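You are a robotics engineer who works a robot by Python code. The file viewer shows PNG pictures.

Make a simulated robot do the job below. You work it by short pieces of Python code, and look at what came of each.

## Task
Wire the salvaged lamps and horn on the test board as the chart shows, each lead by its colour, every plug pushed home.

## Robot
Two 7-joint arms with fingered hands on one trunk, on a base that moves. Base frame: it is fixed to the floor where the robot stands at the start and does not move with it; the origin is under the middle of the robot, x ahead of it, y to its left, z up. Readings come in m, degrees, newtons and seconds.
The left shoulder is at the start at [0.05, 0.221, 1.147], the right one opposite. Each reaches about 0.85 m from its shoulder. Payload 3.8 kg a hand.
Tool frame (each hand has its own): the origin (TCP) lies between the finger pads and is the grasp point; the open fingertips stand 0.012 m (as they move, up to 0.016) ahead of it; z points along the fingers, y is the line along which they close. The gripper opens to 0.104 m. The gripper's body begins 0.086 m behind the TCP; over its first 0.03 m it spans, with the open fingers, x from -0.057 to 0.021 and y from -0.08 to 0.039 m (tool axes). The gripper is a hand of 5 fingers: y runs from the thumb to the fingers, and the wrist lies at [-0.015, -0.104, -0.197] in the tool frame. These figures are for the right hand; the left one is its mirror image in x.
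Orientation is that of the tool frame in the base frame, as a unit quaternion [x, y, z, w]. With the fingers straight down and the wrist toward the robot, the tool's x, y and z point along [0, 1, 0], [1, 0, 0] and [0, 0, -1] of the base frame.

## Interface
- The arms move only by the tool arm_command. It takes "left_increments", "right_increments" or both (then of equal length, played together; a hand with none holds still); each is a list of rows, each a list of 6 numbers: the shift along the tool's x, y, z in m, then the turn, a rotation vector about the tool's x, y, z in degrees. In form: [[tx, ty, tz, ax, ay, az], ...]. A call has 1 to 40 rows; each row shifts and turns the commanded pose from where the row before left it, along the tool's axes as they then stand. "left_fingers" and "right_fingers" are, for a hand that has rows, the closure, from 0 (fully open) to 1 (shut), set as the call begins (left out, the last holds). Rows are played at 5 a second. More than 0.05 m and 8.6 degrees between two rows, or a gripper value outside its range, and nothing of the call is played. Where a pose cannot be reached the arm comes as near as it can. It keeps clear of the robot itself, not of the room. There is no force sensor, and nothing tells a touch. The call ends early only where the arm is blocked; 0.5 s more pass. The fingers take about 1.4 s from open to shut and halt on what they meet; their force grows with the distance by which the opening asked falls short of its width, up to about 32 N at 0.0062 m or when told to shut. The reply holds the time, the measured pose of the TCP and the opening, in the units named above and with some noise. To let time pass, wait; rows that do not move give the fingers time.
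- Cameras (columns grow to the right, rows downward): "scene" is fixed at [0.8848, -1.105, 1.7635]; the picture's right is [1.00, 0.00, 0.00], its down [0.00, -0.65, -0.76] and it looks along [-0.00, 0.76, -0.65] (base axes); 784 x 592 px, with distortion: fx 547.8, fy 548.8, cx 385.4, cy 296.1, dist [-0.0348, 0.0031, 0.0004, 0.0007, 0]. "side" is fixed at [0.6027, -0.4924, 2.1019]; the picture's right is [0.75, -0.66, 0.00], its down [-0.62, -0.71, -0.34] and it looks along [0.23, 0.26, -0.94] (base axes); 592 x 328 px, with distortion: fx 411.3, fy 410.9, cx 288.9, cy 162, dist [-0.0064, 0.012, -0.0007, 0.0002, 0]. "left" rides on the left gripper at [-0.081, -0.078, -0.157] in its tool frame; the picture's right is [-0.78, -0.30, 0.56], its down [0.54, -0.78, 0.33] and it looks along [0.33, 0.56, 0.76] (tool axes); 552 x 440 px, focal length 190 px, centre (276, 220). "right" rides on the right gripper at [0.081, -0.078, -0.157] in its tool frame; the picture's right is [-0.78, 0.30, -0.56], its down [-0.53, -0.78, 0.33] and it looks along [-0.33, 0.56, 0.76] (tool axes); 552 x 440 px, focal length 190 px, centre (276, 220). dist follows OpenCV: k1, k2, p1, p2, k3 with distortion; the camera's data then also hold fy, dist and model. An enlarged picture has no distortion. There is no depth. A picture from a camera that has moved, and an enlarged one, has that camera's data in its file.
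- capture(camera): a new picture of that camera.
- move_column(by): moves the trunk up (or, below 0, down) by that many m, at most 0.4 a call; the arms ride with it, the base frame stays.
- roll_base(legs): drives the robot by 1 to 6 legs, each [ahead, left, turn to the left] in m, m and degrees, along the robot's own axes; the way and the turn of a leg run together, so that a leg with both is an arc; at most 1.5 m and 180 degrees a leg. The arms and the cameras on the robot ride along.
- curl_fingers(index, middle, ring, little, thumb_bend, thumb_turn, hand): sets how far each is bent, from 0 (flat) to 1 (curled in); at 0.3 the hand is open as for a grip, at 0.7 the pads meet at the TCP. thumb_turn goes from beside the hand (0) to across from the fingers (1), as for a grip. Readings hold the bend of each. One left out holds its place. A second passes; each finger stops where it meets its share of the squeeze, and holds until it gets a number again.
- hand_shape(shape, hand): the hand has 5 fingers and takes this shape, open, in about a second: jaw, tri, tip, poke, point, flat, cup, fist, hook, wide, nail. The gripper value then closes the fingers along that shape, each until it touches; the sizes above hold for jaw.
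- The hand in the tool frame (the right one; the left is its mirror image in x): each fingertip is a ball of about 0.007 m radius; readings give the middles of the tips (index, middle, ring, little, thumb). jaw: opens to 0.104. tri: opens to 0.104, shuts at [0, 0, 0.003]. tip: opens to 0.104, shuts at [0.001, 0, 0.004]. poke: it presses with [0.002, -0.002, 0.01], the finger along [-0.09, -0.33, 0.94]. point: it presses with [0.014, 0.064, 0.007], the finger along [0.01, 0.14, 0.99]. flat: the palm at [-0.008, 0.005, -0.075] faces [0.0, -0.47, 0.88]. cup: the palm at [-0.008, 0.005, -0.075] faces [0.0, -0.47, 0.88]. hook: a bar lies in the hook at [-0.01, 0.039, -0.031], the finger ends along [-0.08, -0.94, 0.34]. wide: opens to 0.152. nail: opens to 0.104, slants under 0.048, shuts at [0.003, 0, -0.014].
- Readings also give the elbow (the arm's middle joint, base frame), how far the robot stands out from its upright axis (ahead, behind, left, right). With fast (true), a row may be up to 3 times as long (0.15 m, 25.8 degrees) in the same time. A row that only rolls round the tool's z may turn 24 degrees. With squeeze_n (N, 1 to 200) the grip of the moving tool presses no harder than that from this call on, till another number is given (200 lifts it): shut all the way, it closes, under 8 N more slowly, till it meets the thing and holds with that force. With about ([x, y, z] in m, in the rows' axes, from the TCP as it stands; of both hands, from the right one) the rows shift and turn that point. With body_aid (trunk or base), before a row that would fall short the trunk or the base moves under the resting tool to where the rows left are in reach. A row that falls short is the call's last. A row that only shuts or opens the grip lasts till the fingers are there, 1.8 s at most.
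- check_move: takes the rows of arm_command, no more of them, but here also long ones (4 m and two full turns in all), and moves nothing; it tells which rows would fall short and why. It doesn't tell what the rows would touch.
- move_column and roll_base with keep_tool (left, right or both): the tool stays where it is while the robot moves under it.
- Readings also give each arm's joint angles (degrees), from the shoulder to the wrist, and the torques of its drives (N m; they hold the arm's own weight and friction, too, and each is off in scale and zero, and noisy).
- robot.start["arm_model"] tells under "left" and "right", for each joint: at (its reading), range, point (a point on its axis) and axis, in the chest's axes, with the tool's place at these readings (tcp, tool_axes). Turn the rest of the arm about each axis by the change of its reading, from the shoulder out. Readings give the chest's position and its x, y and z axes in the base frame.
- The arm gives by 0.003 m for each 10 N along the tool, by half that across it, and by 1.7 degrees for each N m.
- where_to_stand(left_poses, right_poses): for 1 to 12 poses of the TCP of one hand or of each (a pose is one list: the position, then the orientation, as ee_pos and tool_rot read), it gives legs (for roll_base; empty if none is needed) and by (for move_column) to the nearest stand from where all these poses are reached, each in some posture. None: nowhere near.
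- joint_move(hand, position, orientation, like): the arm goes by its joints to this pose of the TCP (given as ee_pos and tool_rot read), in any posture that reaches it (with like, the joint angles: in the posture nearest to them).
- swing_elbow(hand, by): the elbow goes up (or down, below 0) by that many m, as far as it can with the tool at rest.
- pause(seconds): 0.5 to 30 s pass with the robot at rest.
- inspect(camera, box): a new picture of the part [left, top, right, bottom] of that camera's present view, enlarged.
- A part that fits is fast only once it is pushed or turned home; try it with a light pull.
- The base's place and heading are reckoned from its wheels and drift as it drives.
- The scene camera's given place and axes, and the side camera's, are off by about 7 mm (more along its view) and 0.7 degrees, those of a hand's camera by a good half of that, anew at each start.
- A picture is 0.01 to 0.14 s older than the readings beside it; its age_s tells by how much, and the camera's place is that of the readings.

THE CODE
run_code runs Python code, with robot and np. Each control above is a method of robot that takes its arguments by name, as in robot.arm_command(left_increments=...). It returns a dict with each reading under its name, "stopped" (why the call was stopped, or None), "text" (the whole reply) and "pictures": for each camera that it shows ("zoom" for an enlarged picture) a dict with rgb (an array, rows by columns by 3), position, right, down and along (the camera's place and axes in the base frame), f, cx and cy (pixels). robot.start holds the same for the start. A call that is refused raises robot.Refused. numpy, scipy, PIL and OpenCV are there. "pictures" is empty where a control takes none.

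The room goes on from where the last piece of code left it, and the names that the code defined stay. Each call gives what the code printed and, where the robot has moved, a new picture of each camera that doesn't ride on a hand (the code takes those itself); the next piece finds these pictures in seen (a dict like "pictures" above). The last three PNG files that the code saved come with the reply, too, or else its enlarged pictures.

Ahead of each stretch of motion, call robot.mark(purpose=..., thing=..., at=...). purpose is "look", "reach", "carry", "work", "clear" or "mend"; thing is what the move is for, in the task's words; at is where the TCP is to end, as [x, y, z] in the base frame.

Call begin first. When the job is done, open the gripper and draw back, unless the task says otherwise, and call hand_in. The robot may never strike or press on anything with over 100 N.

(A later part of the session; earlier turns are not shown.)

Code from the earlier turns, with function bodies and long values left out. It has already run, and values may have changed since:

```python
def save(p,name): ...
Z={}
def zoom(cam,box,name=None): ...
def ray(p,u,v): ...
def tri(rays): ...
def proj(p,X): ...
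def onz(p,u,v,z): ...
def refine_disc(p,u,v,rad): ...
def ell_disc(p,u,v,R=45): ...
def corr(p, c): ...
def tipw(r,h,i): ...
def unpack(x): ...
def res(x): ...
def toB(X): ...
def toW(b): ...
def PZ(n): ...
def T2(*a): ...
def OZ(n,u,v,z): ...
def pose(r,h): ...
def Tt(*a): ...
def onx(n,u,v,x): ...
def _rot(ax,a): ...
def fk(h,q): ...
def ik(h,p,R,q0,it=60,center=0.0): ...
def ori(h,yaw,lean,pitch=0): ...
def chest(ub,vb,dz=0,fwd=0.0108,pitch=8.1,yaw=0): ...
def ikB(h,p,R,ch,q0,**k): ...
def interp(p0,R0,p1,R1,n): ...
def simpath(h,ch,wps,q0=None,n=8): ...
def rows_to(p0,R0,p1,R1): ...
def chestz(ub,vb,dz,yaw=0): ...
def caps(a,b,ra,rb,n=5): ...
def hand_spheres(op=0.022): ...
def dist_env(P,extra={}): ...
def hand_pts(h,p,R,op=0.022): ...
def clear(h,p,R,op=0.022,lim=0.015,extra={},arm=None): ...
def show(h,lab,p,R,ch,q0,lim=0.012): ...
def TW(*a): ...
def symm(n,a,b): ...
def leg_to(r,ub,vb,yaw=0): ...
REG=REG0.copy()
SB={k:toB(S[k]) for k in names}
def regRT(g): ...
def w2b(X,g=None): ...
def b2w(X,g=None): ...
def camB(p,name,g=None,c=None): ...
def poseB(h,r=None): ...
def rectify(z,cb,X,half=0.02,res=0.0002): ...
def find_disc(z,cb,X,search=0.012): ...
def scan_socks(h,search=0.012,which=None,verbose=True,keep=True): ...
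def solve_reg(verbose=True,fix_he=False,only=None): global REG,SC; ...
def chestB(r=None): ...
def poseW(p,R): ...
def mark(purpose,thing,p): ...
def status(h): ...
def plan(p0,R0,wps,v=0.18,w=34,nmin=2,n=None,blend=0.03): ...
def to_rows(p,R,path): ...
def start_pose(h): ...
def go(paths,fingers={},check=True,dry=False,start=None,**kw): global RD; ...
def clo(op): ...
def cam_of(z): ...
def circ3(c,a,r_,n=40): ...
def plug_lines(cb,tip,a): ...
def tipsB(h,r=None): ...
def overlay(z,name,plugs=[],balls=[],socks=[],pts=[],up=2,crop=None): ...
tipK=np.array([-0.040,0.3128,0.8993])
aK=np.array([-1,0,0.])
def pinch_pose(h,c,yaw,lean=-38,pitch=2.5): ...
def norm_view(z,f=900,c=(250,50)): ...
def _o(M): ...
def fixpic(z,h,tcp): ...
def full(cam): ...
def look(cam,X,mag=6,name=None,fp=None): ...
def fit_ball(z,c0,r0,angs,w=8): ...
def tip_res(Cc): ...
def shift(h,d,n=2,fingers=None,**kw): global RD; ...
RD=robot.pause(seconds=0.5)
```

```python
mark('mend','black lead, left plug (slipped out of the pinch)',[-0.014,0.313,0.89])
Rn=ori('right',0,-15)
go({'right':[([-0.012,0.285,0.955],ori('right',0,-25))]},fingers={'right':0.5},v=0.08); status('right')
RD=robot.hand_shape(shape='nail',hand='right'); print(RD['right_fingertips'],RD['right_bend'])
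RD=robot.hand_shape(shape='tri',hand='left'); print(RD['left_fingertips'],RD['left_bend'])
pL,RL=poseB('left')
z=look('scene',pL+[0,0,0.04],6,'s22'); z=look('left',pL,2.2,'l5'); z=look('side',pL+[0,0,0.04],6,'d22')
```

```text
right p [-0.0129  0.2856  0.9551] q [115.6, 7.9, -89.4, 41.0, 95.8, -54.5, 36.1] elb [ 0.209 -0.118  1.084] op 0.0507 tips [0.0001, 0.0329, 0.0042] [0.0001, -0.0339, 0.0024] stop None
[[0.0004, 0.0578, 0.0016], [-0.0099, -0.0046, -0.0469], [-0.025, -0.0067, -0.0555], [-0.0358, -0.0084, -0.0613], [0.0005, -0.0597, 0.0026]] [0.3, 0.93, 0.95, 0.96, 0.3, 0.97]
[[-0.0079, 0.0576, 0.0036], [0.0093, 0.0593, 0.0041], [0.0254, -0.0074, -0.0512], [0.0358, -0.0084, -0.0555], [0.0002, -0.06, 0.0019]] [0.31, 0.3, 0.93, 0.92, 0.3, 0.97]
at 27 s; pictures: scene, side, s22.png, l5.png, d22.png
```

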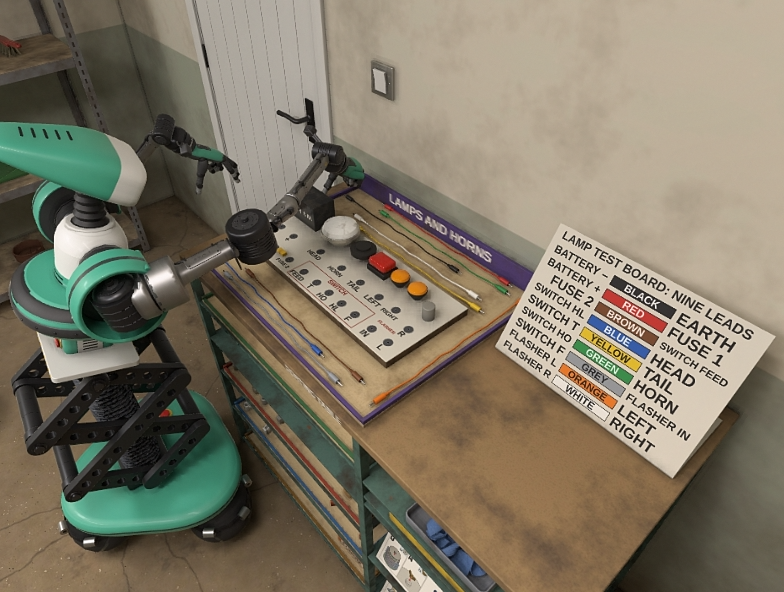

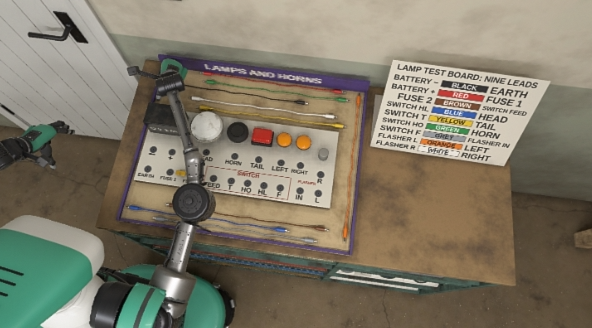

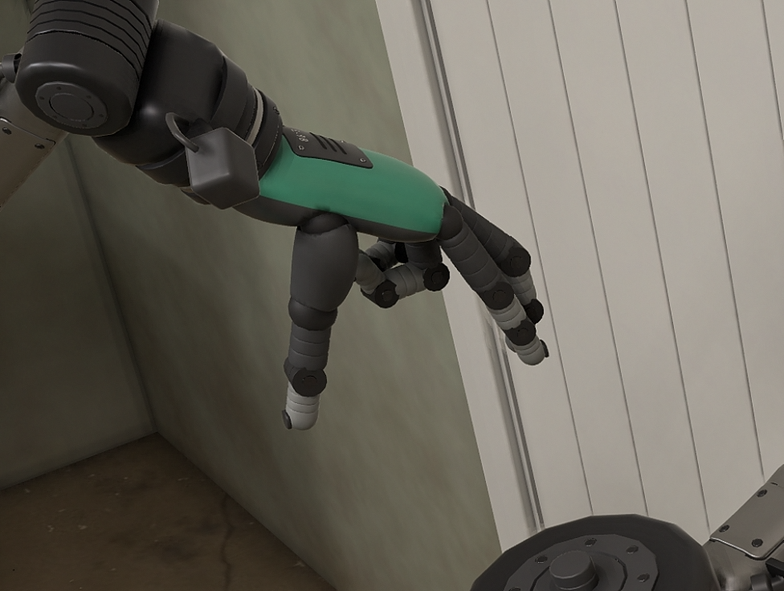

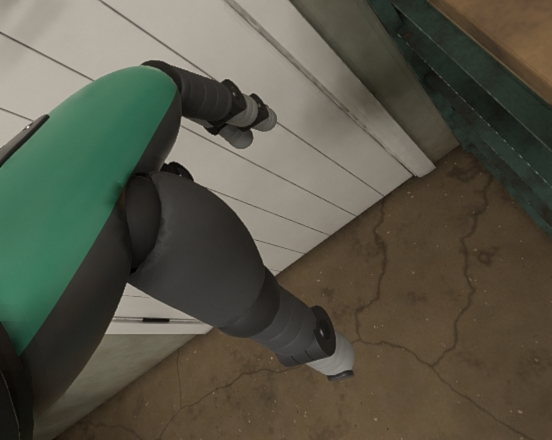

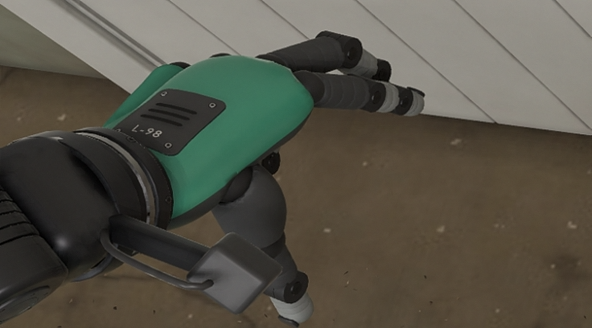

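```python
go({'right':[([-0.014,0.313,0.93],ori('right',0,-22))]},fingers={'right':clo(0.022)},v=0.04); status('right'); print(RD['right_fingertips'],RD['right_bend'],tipsB('right'))
z=look('right',poseB('right')[0],5,'r10')
z=look('scene',[-0.014,0.313,0.92],6,'s23')
z=look('side',[-0.014,0.313,0.92],6,'d23')
```

```text
right p [-0.0127  0.307   0.9298] q [112.6, -8.4, -82.0, 11.6, 94.0, -56.3, 19.9] elb [ 0.128 -0.116  1.067] op 0.0226 tips [0.0031, 0.0162, -0.0146] [0.0017, -0.0199, -0.015] stop None
[[0.0031, 0.0162, -0.0146], [-0.0094, -0.0033, -0.0476], [-0.0253, -0.0069, -0.0563], [-0.0358, -0.0084, -0.0613], [0.0017, -0.0199, -0.015]] [0.72, 0.93, 0.95, 0.96, 0.5, 1.0] [array([-0.01  ,  0.3233,  0.9444]), array([-0.0086,  0.2872,  0.9444])]
at 29 s; pictures: scene, side, r10.png, s23.png, d23.png
```

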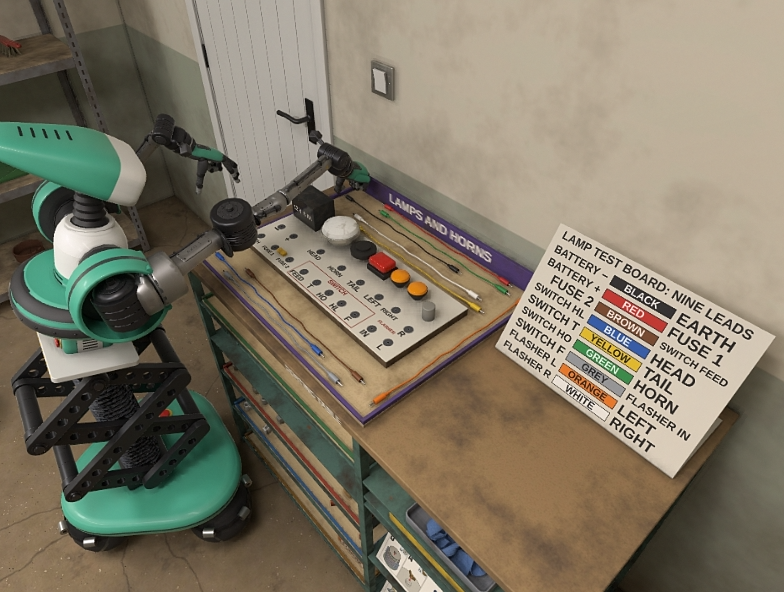

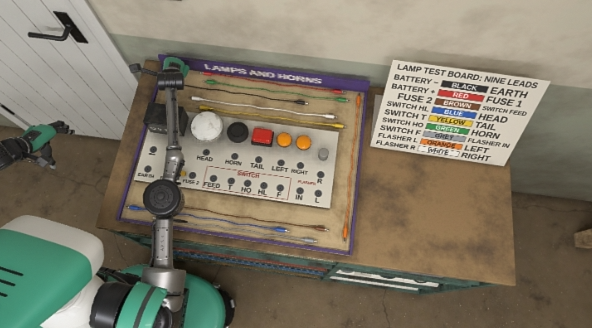

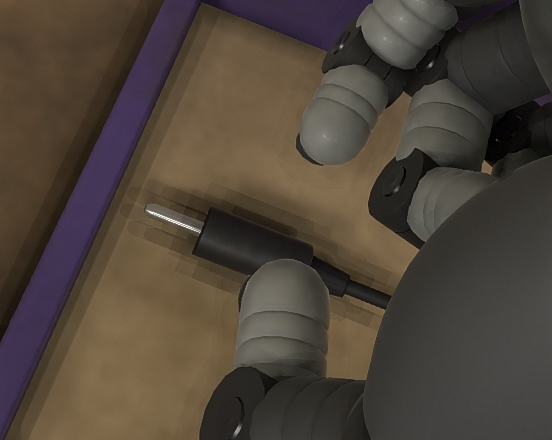

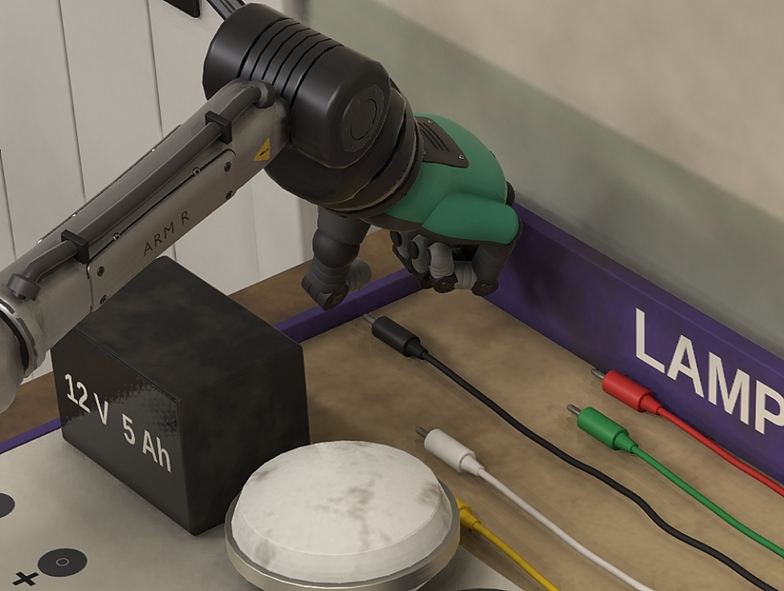

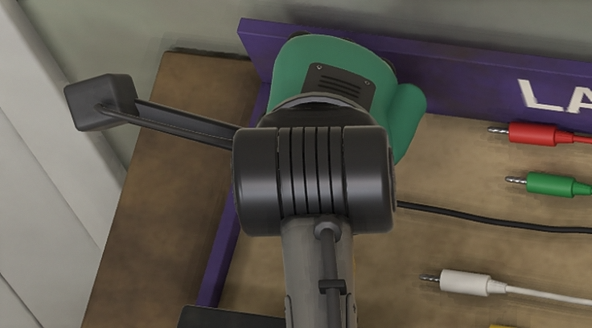

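```python
RD=robot.move_column(by=-0.025); status('right'); print(tipsB('right'),RD['chest position'],RD['trunk travel left (down, up)'])
z=look('right',poseB('right')[0],5,'r11')
overlay(Z['r11'],'a.png',[(tipK,aK)],tipsB('right'),crop=([-0.014,0.313,0.91],400));
```

```text
right p [-0.0116  0.308   0.908 ] q [105.0, -3.3, -43.9, 31.1, 51.5, -66.4, 27.2] elb [ 0.167 -0.1    1.002] op 0.0226 tips [0.0014, 0.0177, -0.0139] [0.0022, -0.0183, -0.0145] stop None
[array([-0.0077,  0.3258,  0.9213]), array([-0.0082,  0.2898,  0.9223])] [0.2026, -0.1272, 1.0135] [-0.1, 0.356]
at 30 s; pictures: scene, side, r11.png, a.png
```

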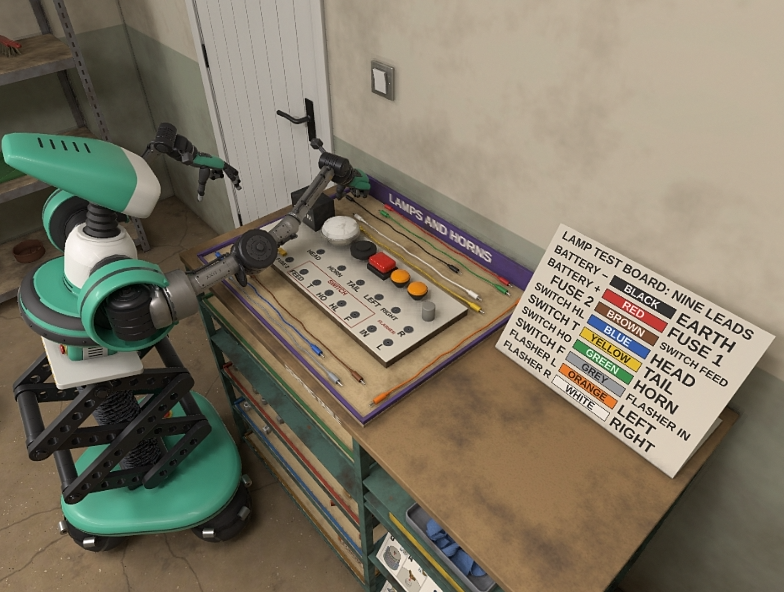

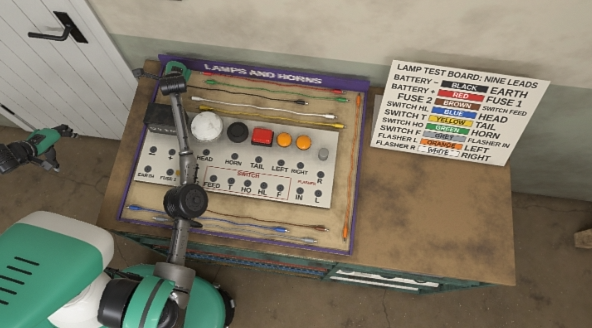

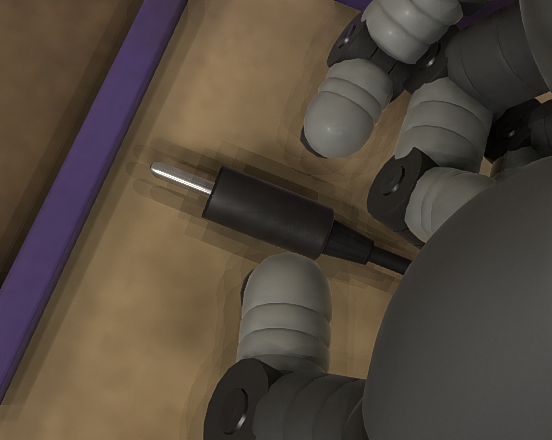

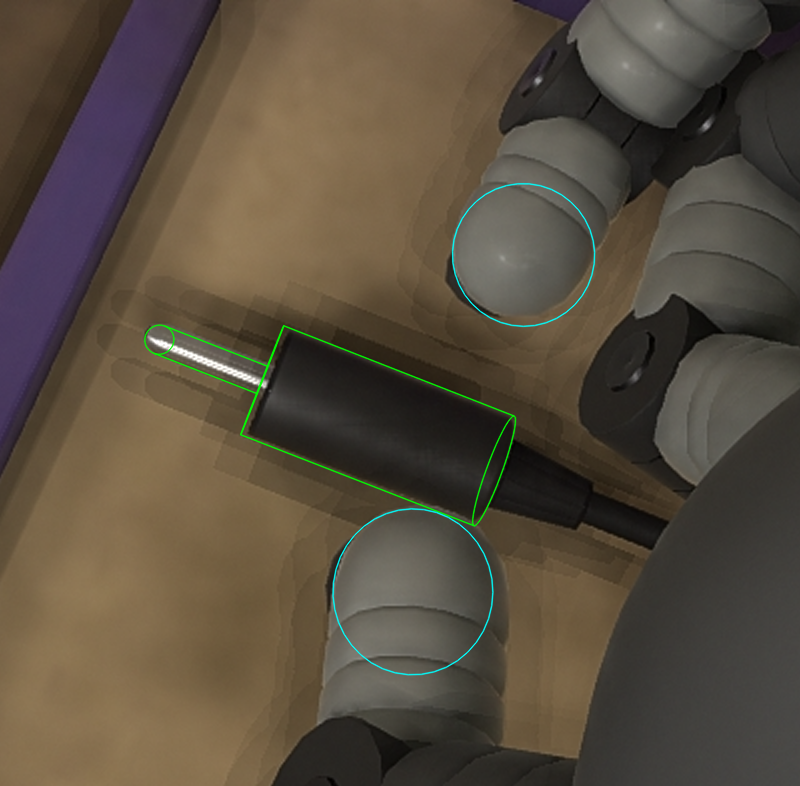

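```python
def tipmid(h): return (np.array(RD[h+'_fingertips'][0])+np.array(RD[h+'_fingertips'][4]))/2
def pose_for(h,c,R,mid=None): return np.array(c)-R@(tipmid(h) if mid is None else np.array(mid)),R
pk=pose_for('right',[-0.013,0.3128,0.9035],ori('right',0,-15))
go({'right':[pk]},v=0.04); status('right'); print(tipsB('right'),RD['right_joint torques'],pk[0])
```

```text
right p [-0.0162  0.3142  0.8867] q [109.1, -7.7, -55.2, 21.4, 56.3, -62.4, 25.2] elb [ 0.138 -0.104  1.018] op 0.0226 tips [0.0014, 0.0177, -0.0139] [0.0022, -0.0183, -0.0145] stop None
[array([-0.014 ,  0.3318,  0.9005]), array([-0.0146,  0.2958,  0.9012])] [19.84, 0.09, 2.49, 4.23, -0.13, 0.78, 0.09] [-0.0149  0.3131  0.8893]
at 32 s; pictures: scene, side
```

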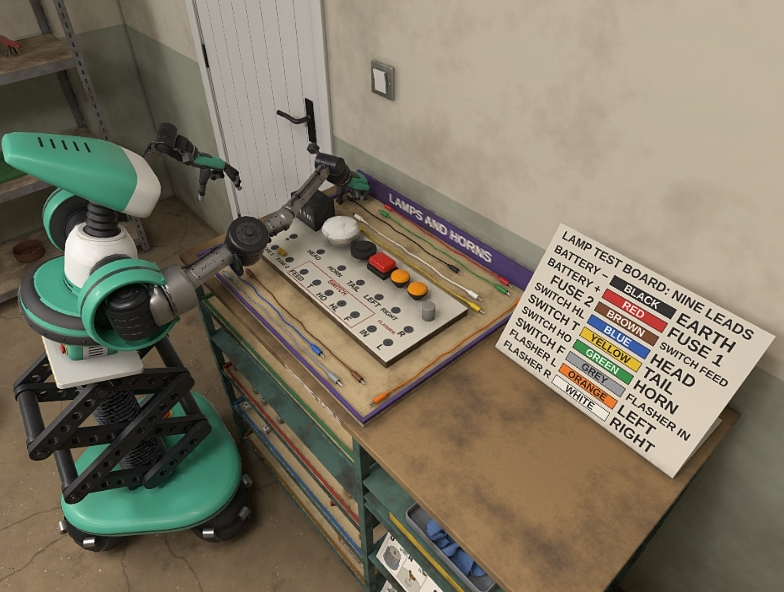

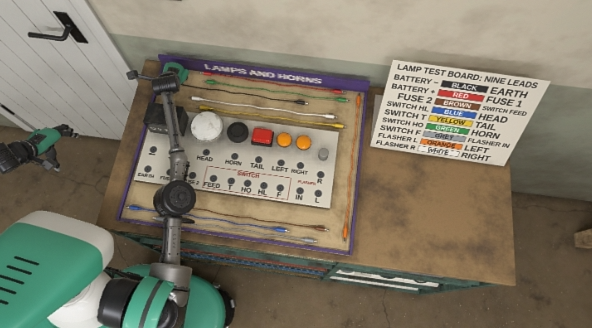

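```python
shift('right',[0.0005,-0.001,-0.001],n=1); status('right'); print(tipsB('right'),RD['right_joint torques'])
z=look('right',poseB('right')[0]+[0,0,0.013],6,'r12')
overlay(Z['r12'],'a.png',[(tipK,aK)],tipsB('right'),crop=([-0.014,0.313,0.90],400));
```

```text
right p [-0.0153  0.3126  0.8848] q [108.2, -6.6, -55.5, 23.9, 55.8, -62.9, 26.4] elb [ 0.142 -0.106  1.013] op 0.0226 tips [0.0014, 0.0177, -0.0139] [0.0022, -0.0183, -0.0145] stop None
[array([-0.0131,  0.3302,  0.8986]), array([-0.0137,  0.2942,  0.8993])] [19.79, 0.25, 2.79, 4.04, -0.03, 0.83, 0.06]
at 33 s; pictures: scene, side, r12.png, a.png
```

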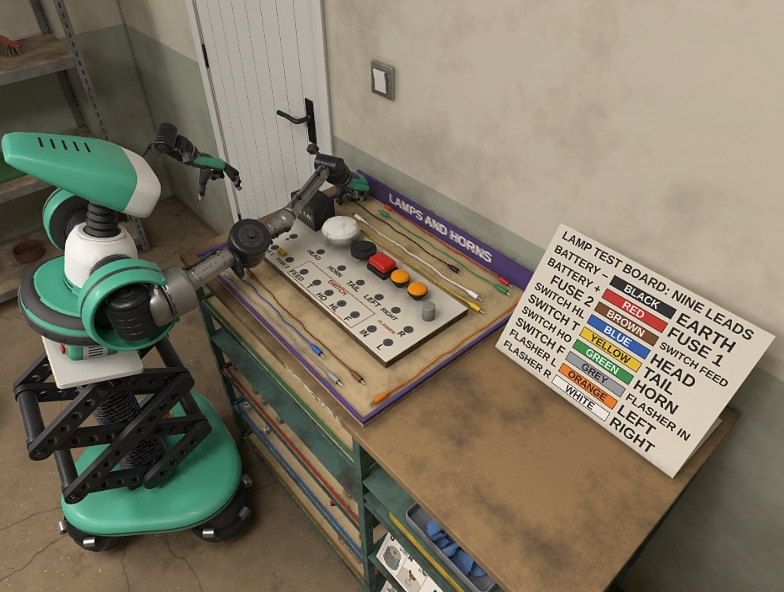

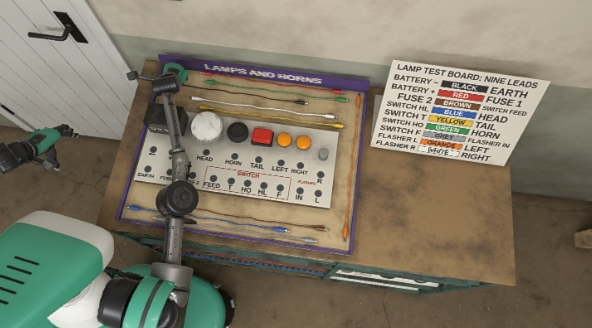

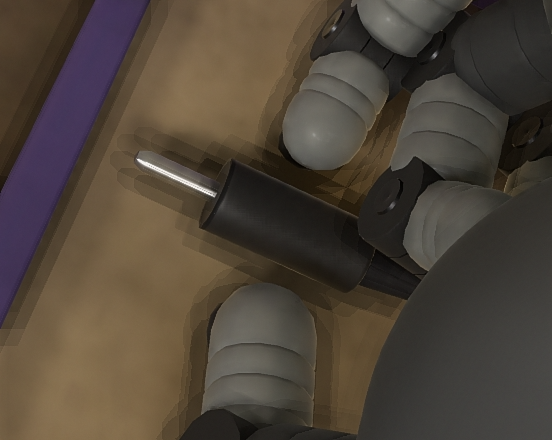

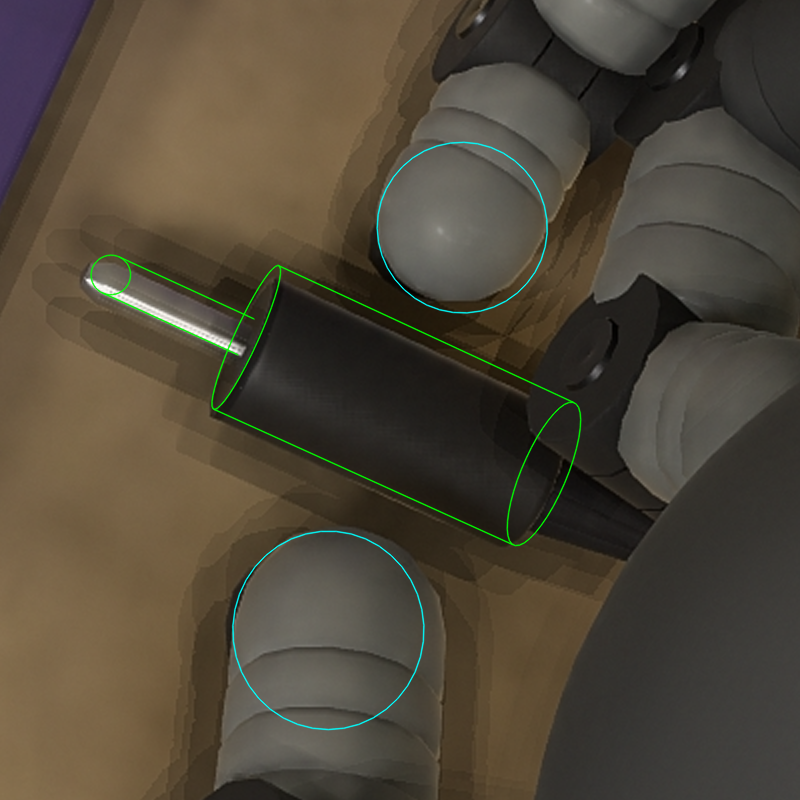

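```python
t0_=np.array(RD['right_fingertips'])
for i in range(4):
    shift('right',[0,0,-0.001],n=1); t1=np.array(RD['right_fingertips'])
    print(poseB('right')[0].round(4),np.round([t[2] for t in tipsB('right')],4),((t1-t0_)[[0,4]]*1000).round(1).tolist(),RD['right_joint torques'])
    if np.abs(t1-t0_).max()>0.00025 or RD['right_joint torques'][0]<18.9: break
z=look('right',poseB('right')[0]+[0,0,0.013],6,'r12')
overlay(Z['r12'],'a.png',[(tipK,aK)],tipsB('right'),crop=([-0.014,0.313,0.90],400));
z=look('scene',[-0.014,0.313,0.90],6,'s24'); overlay(z,'b.png',[(tipK,aK)],tipsB('right'),up=4,crop=([-0.014,0.313,0.90],400));
```

```text
[-0.0151  0.313   0.8843] [0.8981 0.8988] [[0.0, 0.0, 0.0], [0.0, 0.0, 0.0]] [19.99, -0.54, 2.82, 3.78, -0.01, 0.9, 0.03]
[-0.014   0.3117  0.8842] [0.898  0.8987] [[0.0, 0.0, 0.0], [0.0, 0.0, 0.0]] [18.99, 0.36, 2.97, 3.2, -0.08, 0.66, 0.01]
[-0.0139  0.3118  0.8838] [0.8976 0.9   ] [[0.0, 0.0, 0.0], [-0.1, -0.2, -1.8]] [18.07, 0.53, 2.82, 3.27, -0.15, 0.71, 0.08]
at 34 s; pictures: scene, side, a.png, s24.png, b.png
```

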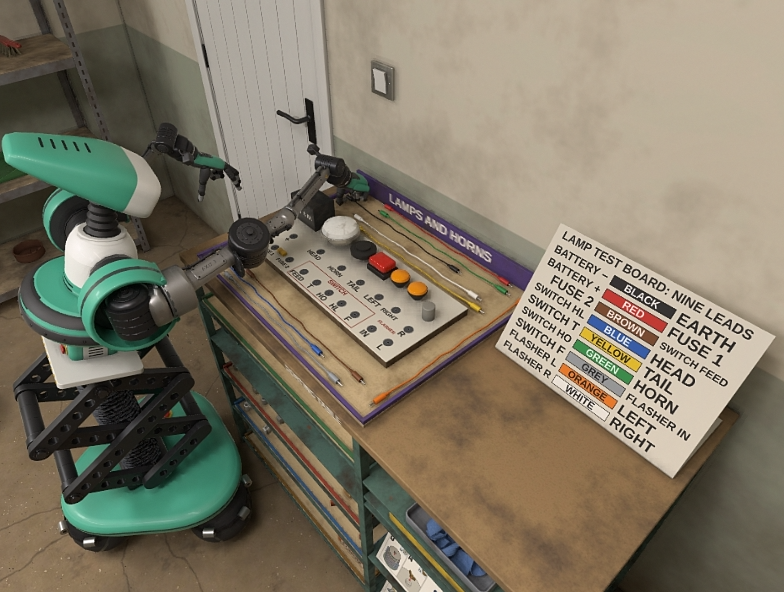

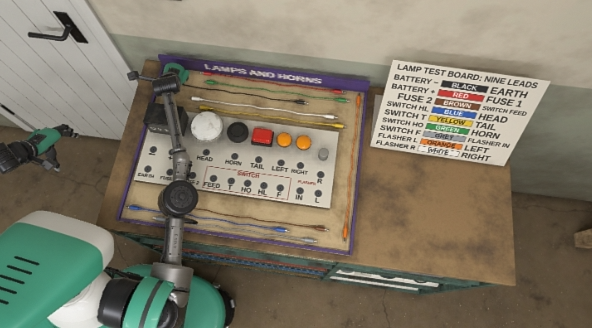

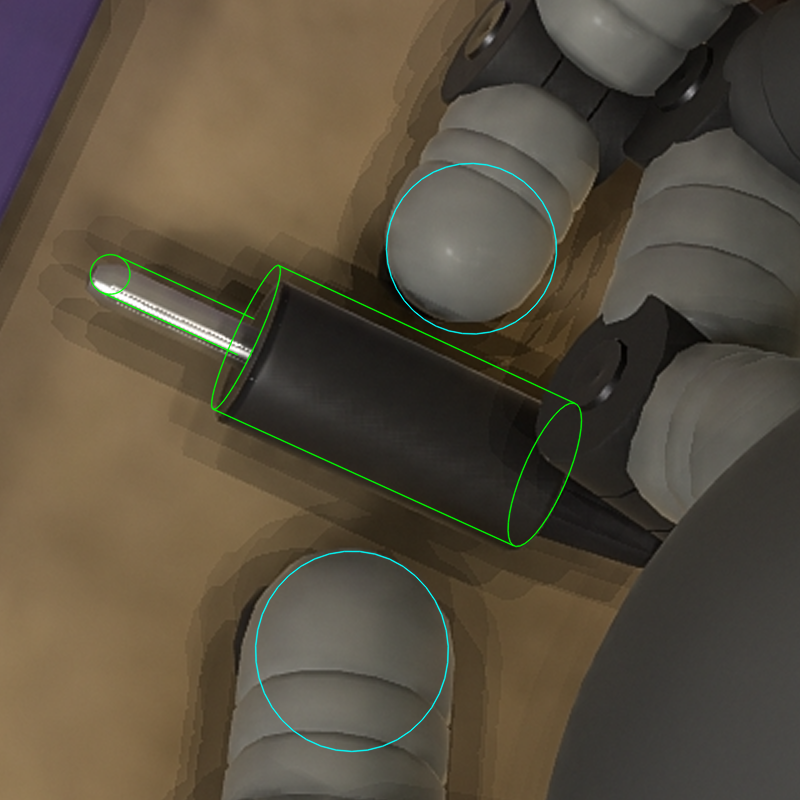

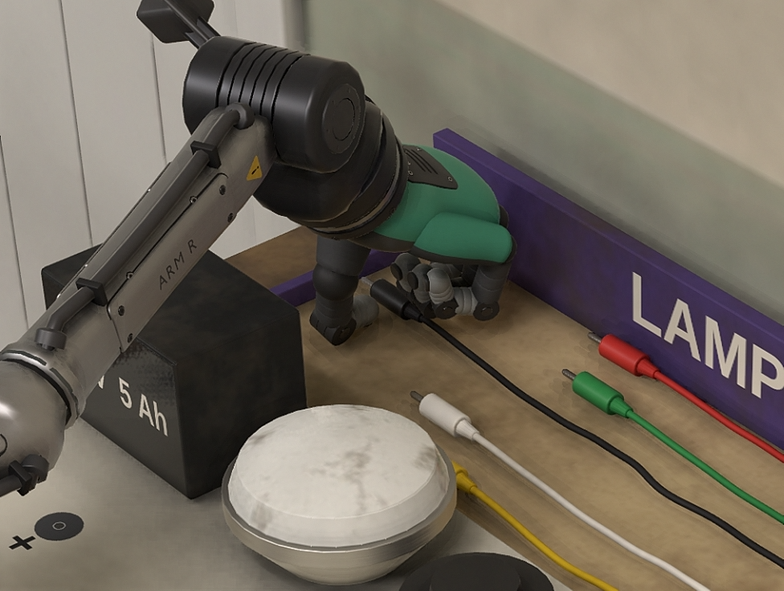

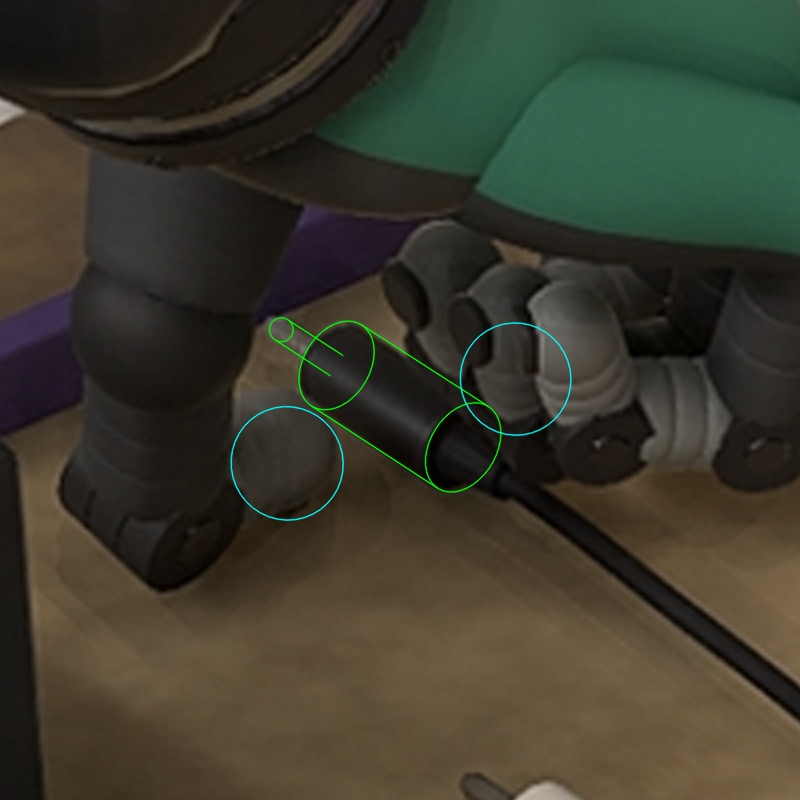

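```python
shift('right',[0,0,0],n=1,fingers=1.0,squeeze_n=5); status('right'); print(tipsB('right'),RD['right_joint torques'],RD['clock'])
z=look('right',poseB('right')[0]+[0,0,0.013],6,'r13')
overlay(Z['r13'],'a.png',[(tipK,aK)],tipsB('right'),crop=([-0.014,0.313,0.90],400));
z=look('scene',[-0.014,0.313,0.90],6); overlay(z,'b.png',[(tipK,aK)],tipsB('right'),up=4,crop=([-0.014,0.313,0.90],400));
```

```text
right p [-0.0138  0.3116  0.8847] q [109.6, -5.7, -62.4, 24.1, 62.6, -61.7, 27.2] elb [ 0.145 -0.104  1.016] op 0.0064 tips [0.0043, 0.0097, -0.0125] [0.0032, -0.0138, -0.0144] stop None
[array([-0.0147,  0.3213,  0.8979]), array([-0.0132,  0.2978,  0.8993])] [17.35, -0.45, 2.34, 2.26, -0.02, 0.23, -0.1] 34.9
at 35 s; pictures: scene, side, r13.png, a.png, b.png
```

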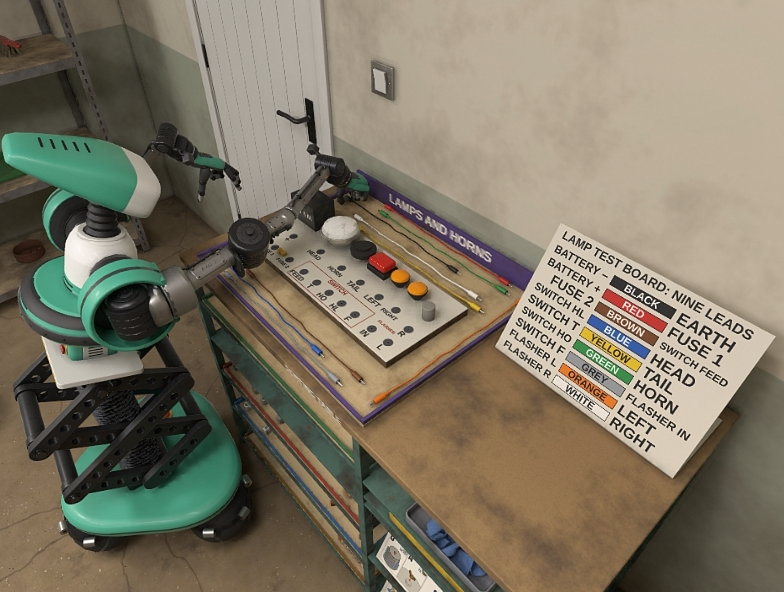

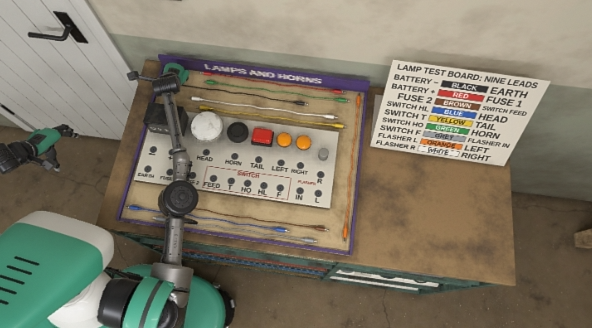

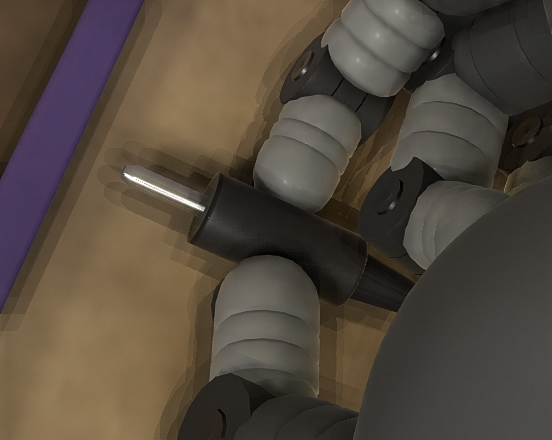

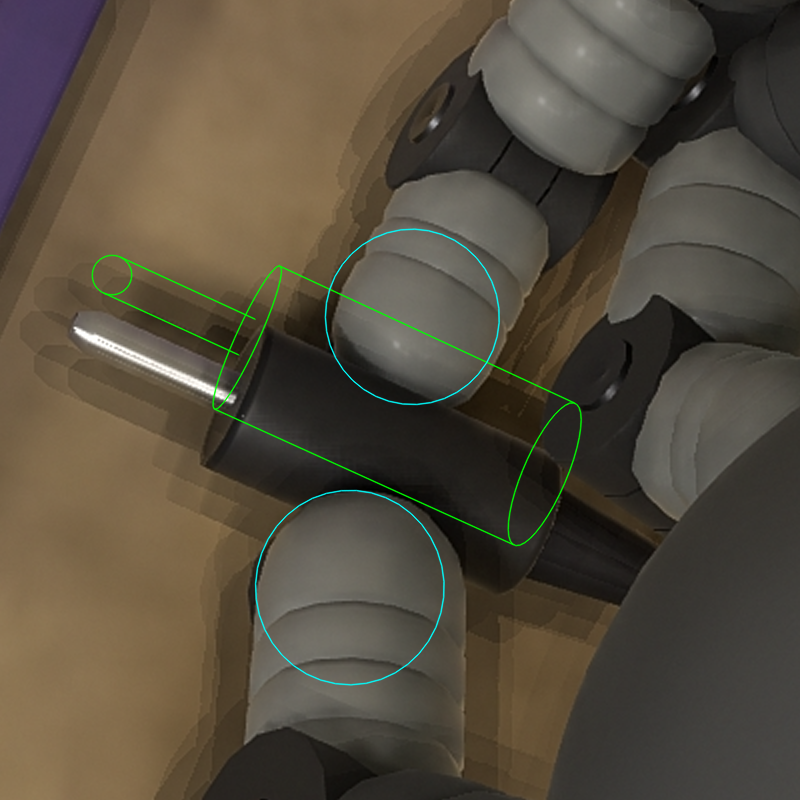

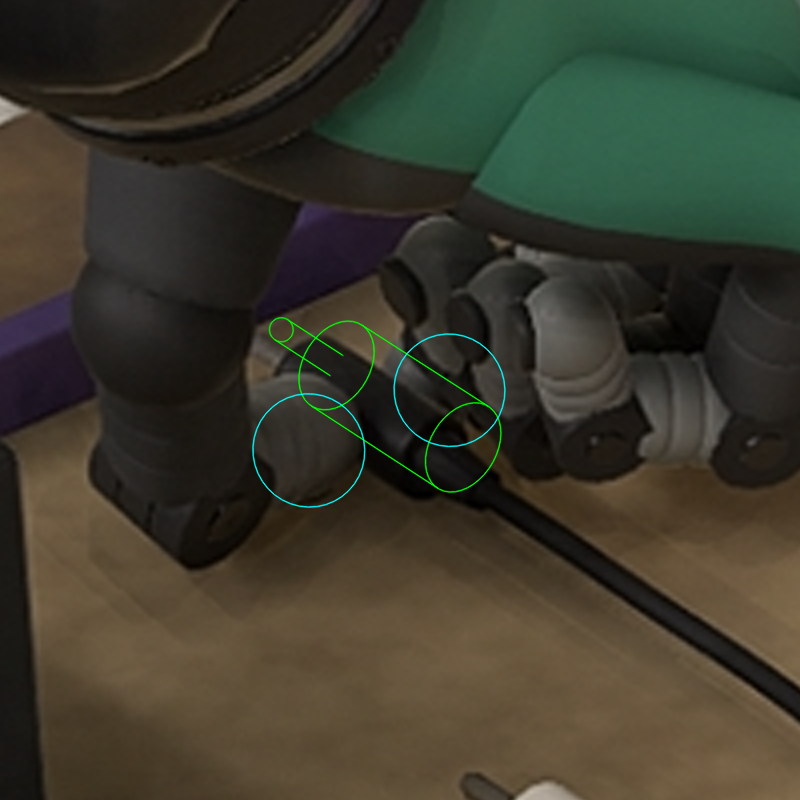

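```python
mark('carry','black lead',[0.05,0.0,1.4])
shift('right',[0,-0.002,0.032],n=4); status('right'); print(tipsB('right'),RD['clock'])
z=look('right',poseB('right')[0]+[0,0,0.013],6,'r14')
z=look('scene',[-0.014,0.313,0.92],6,'s25')
```

```text
right p [-0.0149  0.3112  0.9144] q [115.2, -6.8, -72.8, 20.0, 75.1, -61.7, 26.1] elb [ 0.141 -0.107  1.043] op 0.0064 tips [0.003, 0.0088, -0.0136] [0.0026, -0.0129, -0.0149] stop None
[array([-0.0143,  0.32  ,  0.9283]), array([-0.0136,  0.2983,  0.9294])] 36.2
at 36 s; pictures: scene, side, r14.png, s25.png
```

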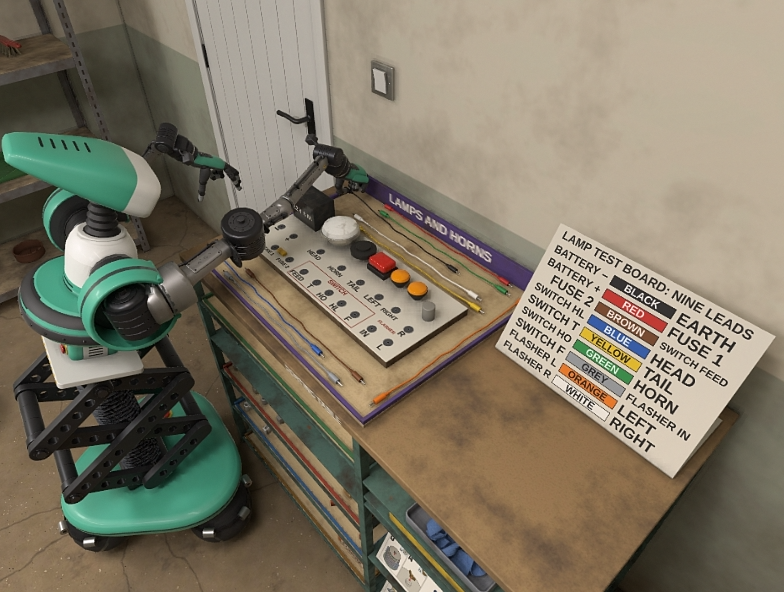

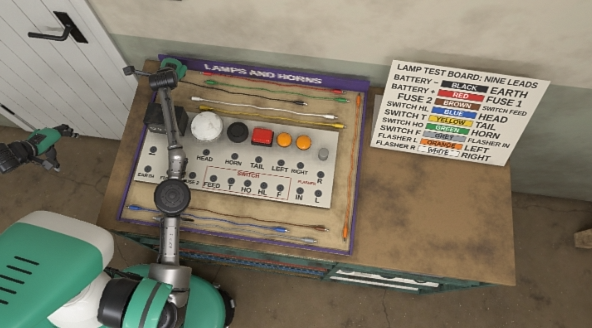

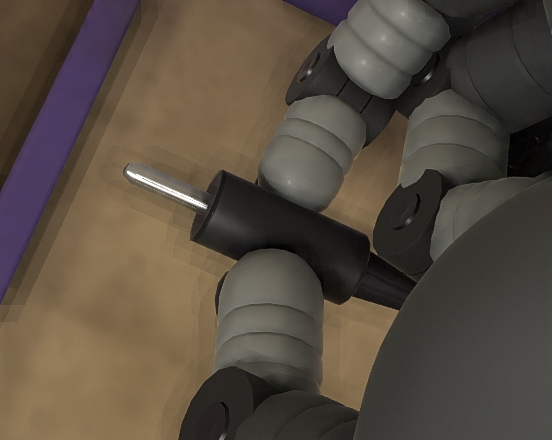

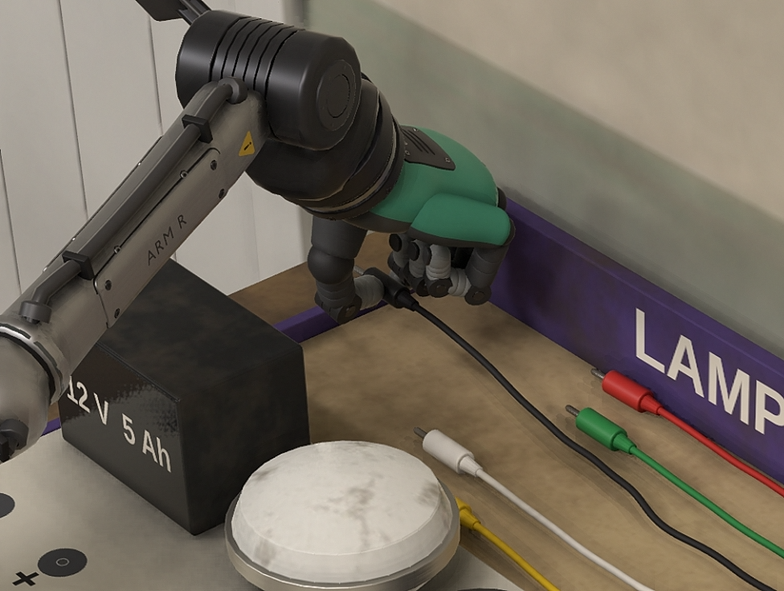

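```python
def chestz(ub,vb,dz,yaw=0):
    f=np.interp(dz,[-0.2,-0.125,-0.1,0,0.1,0.2],[0.09,0.053,0.041,0,-0.025,-0.035])
    return chest(ub,vb,np.interp(dz,[-0.2,-0.125,-0.1,0,0.2],[-0.226,-0.139,-0.11,0,0.205]),0.0108+f,np.interp(dz,[-0.2,-0.1,0,0.1,0.2],[25,16.4,8.1,2,0]),yaw)
def robotB():
    u,v,_=w2b(RD['robot x, y, heading'][:2]+[0]); return u,v,RD['robot x, y, heading'][2]-np.degrees(REG[3])-90
ub,vb,yawb=robotB()
q=RD['right_joint angles']
q=show('right','mid',[0.25,0.27,1.08],ori('right',-25,-65),chestz(ub,vb,-0.125,yawb),q)
ch=chestz(ub,vb,0.125,yawb)
q=show('right','up',[0.25,0.27,1.33],ori('right',-25,-65),ch,q)
q=show('right','up2',[0.25,0.22,1.45],ori('right',-25,-85),ch,q)
q=show('right','meet',[-0.02,0.02,1.47],ori('right',-10,-90),ch,q)
ql=RD['left_joint angles']
ql=show('left','meet',[-0.02,0.02,1.02],ori('left',0,-20),ch,ql)
for yw in (0,-20,-40):
  for nm in('BAT-','EARTH'):
    show('left','ins %s %d'%(nm,yw),SB[nm]+[0,0,0.02],ori('left',yw,0),ch,ql)
ql2=show('left','hold high',[-0.08,0.02,1.40],ori('left',-10,70,0),ch,ql)
ql2=show('left','hold high pitch',[-0.02,0.02,1.40],ori('left',-30,0,60),ch,ql)
ql2=show('left','hold high lean',[-0.02,0.02,1.40],ori('left',-10,-70,0),ch,ql)
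q=show('right','meet2',[-0.0,0.02,1.02],ori('right',0,-20),ch,q)
for yw in (0,20,40):
  for nm in('BAT-','EARTH'):
    show('right','ins %s %d'%(nm,yw),SB[nm]+[0,0,0.02],ori('right',yw,0),ch,q)
```

```text
right mid [100.  44. -46.  67.  87. -54.  56.] err 0.000 elb [ 0.39 -0.19  0.99] []
right up [ 92.  24. -41.  27.  88. -54.  31.] err 0.000 elb [ 0.29 -0.21  1.3 ] []
right up2 [ 84.  32. -29.  52.  87. -51.  52.] err 0.000 elb [ 0.34 -0.23  1.27] []
right meet [ 70.  33. -32. 112.  61. -52. 107.] err 0.000 elb [ 0.34 -0.24  1.21] []
left meet [ 40.  27. -47. 113.  25. -82.  67.] err 0.000 elb [-0.37 -0.24  1.08] []
left ins BAT- 0 [ 55.  17. -69.  87.  20. -81.  68.] err 0.000 elb [-0.31 -0.19  1.12] [(8, 'mid', 'bat'), (9, 'idxtip', 'board'), (10, 'thtip', 'board')]
left ins EARTH 0 [ 57.  22. -77. 101.  22. -87.  79.] err 0.000 elb [-0.33 -0.19  1.12] [(9, 'idxtip', 'board'), (10, 'thtip', 'board')]
left ins BAT- -20 [ 51.  21. -63.  90.  27. -70.  45.] err 0.000 elb [-0.33 -0.2   1.11] [(6, 'mid', 'bat'), (8, 'ring', 'bat'), (9, 'idxtip', 'board'), (10, 'thtip', 'board')]
left ins EARTH -20 [ 48.  26. -67. 104.  23. -76.  53.] err 0.000 elb [-0.35 -0.22  1.1 ] [(9, 'idxtip', 'board'), (10, 'thtip', 'board')]
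left ins BAT- -40 [ 51.  24. -61.  88.  41. -62.  20.] err 0.000 elb [-0.34 -0.2   1.11] [(1, 'lit', 'bat'), (4, 'ring', 'bat'), (8, 'mid', 'bat'), (9, 'idxtip', 'board'), (10, 'thtip', 'board')]
left ins EARTH -40 [ 46.  29. -63. 103.  35. -66.  29.] err 0.000 elb [-0.37 -0.22  1.1 ] [(9, 'idxtip', 'board'), (10, 'thtip', 'board')]
left hold high [ 149.   -4. -123.   80.   84. -101.   27.] err 0.000 elb [-0.21 -0.27  1.52] []
left hold high pitch [ 67.  34. -40. 129.  18. -66.  49.] err 0.000 elb [-0.4  -0.18  1.2 ] []
left hold high lean [ 66.  30. -24. 106.  76. -70.  77.] err 0.000 elb [-0.38 -0.17  1.19] []
right meet2 [ 59.  38. -68. 110.  42. -66.  70.] err 0.000 elb [ 0.35 -0.27  1.16] []
right ins BAT- 0 [ 62.  23. -78.  90.  30. -71.  64.] err 0.000 elb [ 0.28 -0.24  1.15] [(8, 'mid', 'bat'), (9, 'idxtip', 'board'), (10, 'thtip', 'board')]
right ins EARTH 0 [ 60.  30. -81. 105.  27. -77.  72.] err 0.000 elb [ 0.31 -0.25  1.14] [(9, 'idxtip', 'board'), (10, 'thtip', 'board')]
right ins BAT- 20 [ 61.  27. -75.  89.  40. -60.  40.] err 0.000 elb [ 0.3  -0.24  1.15] [(6, 'mid', 'bat'), (8, 'ring', 'bat'), (9, 'idxtip', 'board'), (10, 'thtip', 'board'), (11, 'lit', 'bat')]
right ins EARTH 20 [ 58.  34. -77. 105.  35. -64.  48.] err 0.000 elb [ 0.33 -0.27  1.14] [(9, 'idxtip', 'board'), (10, 'thtip', 'board')]
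right ins BAT- 40 [ 62.  28. -74.  85.  58. -52.  10.] err 0.000 elb [ 0.3  -0.24  1.15] [(1, 'lit', 'bat'), (4, 'ring', 'bat'), (8, 'mid', 'bat'), (9, 'idxtip', 'board'), (10, 'thtip', 'board')]
right ins EARTH 40 [ 59.  36. -76. 102.  51. -54.  21.] err 0.000 elb [ 0.34 -0.27  1.15] [(9, 'idxtip', 'board'), (10, 'thtip', 'board')]
at 36 s; pictures: none, as the robot has not moved
```

```python
mark('carry','black lead',[-0.02,0.02,1.47])
ok=go({'right':[([0.02,0.30,0.97],ori('right',-8,-25)),([0.15,0.24,1.02],ori('right',-25,-50))]},v=0.15,w=28); status('right')
if ok:
    RD=robot.move_column(by=0.25); status('right'); status('left'); print(RD['chest position'],RD['chest axes'])
z=look('right',poseB('right')[0]+[0,0,0.013],5,'r15')
```

```text
right p [0.1493 0.2412 1.0213] q [107.2, 46.3, -64.6, 85.1, 74.2, -55.9, 76.5] elb [ 0.386 -0.194  1.005] op 0.0065 tips [0.0033, 0.009, -0.0134] [0.002, -0.0143, -0.0152] stop None
right p [0.1503 0.2395 1.268 ] q [76.7, 22.1, -33.9, 58.5, 55.2, -62.1, 54.4] elb [ 0.286 -0.215  1.231] op 0.0064 tips [0.0033, 0.009, -0.0134] [0.0036, -0.0135, -0.015] stop None
left p [-0.2582  0.0158  1.1751] q [49.0, 52.8, -22.7, 120.6, 53.8, -100.3, 38.3] elb [-0.48  -0.261  1.176] op 0.1022 tips [-0.0079, 0.0576, 0.0036] [0.0007, -0.0599, 0.0024] stop None
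[0.1319, -0.1738, 1.281] [[0.8248, 0.5646, -0.031], [-0.5648, 0.8252, 0.0], [0.0255, 0.0175, 0.9995]]
at 42 s; pictures: scene, side, r15.png
```

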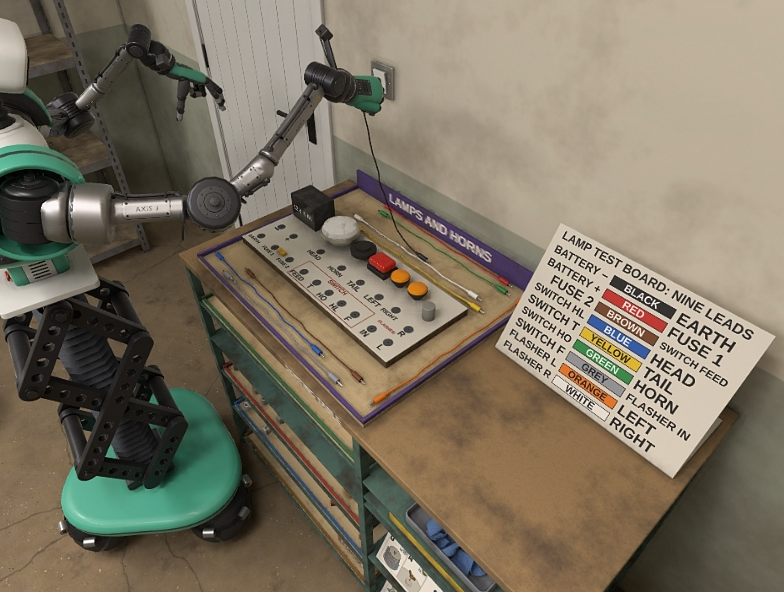

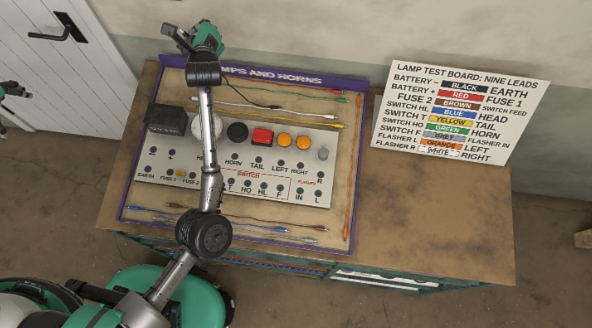

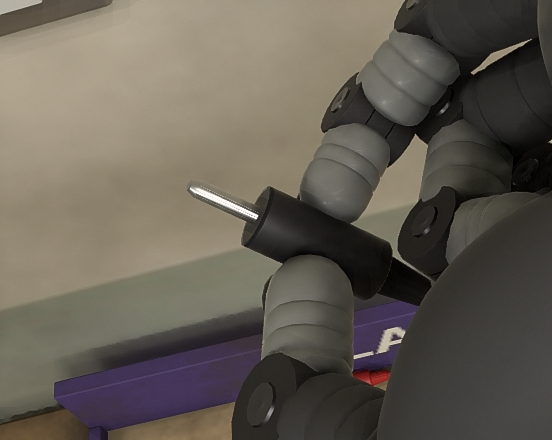

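```python
wr=[([0.25,0.25,1.40],ori('right',-25,-75)),([0.22,0.2,1.48],ori('right',-22,-85)),([0.0,-0.02,1.49],ori('right',-15,-88))]
wl=[([-0.10,-0.02,1.05],ori('left',0,-20))]
ok=go({'right':wr,'left':wl},fingers={'left':clo(0.045)},v=0.13,w=25,blend=0.06); status('right'); status('left')
z=look('left',[0,-0.02,1.04],2,'l6')
```

```text
right p [ 0.0006 -0.0196  1.4923] q [68.2, 27.2, -20.8, 118.6, 55.5, -68.6, 108.1] elb [ 0.315 -0.236  1.196] op 0.0061 tips [0.0033, 0.009, -0.0134] [0.0016, -0.0131, -0.0142] stop None
left p [-0.1022 -0.0219  1.051 ] q [31.3, 39.3, -34.2, 127.8, 33.2, -85.5, 63.5] elb [-0.434 -0.284  1.084] op 0.045 tips [-0.0091, 0.0295, 0.0039] [-0.0002, -0.0301, 0.003] stop None
at 48 s; pictures: scene, side, l6.png
```

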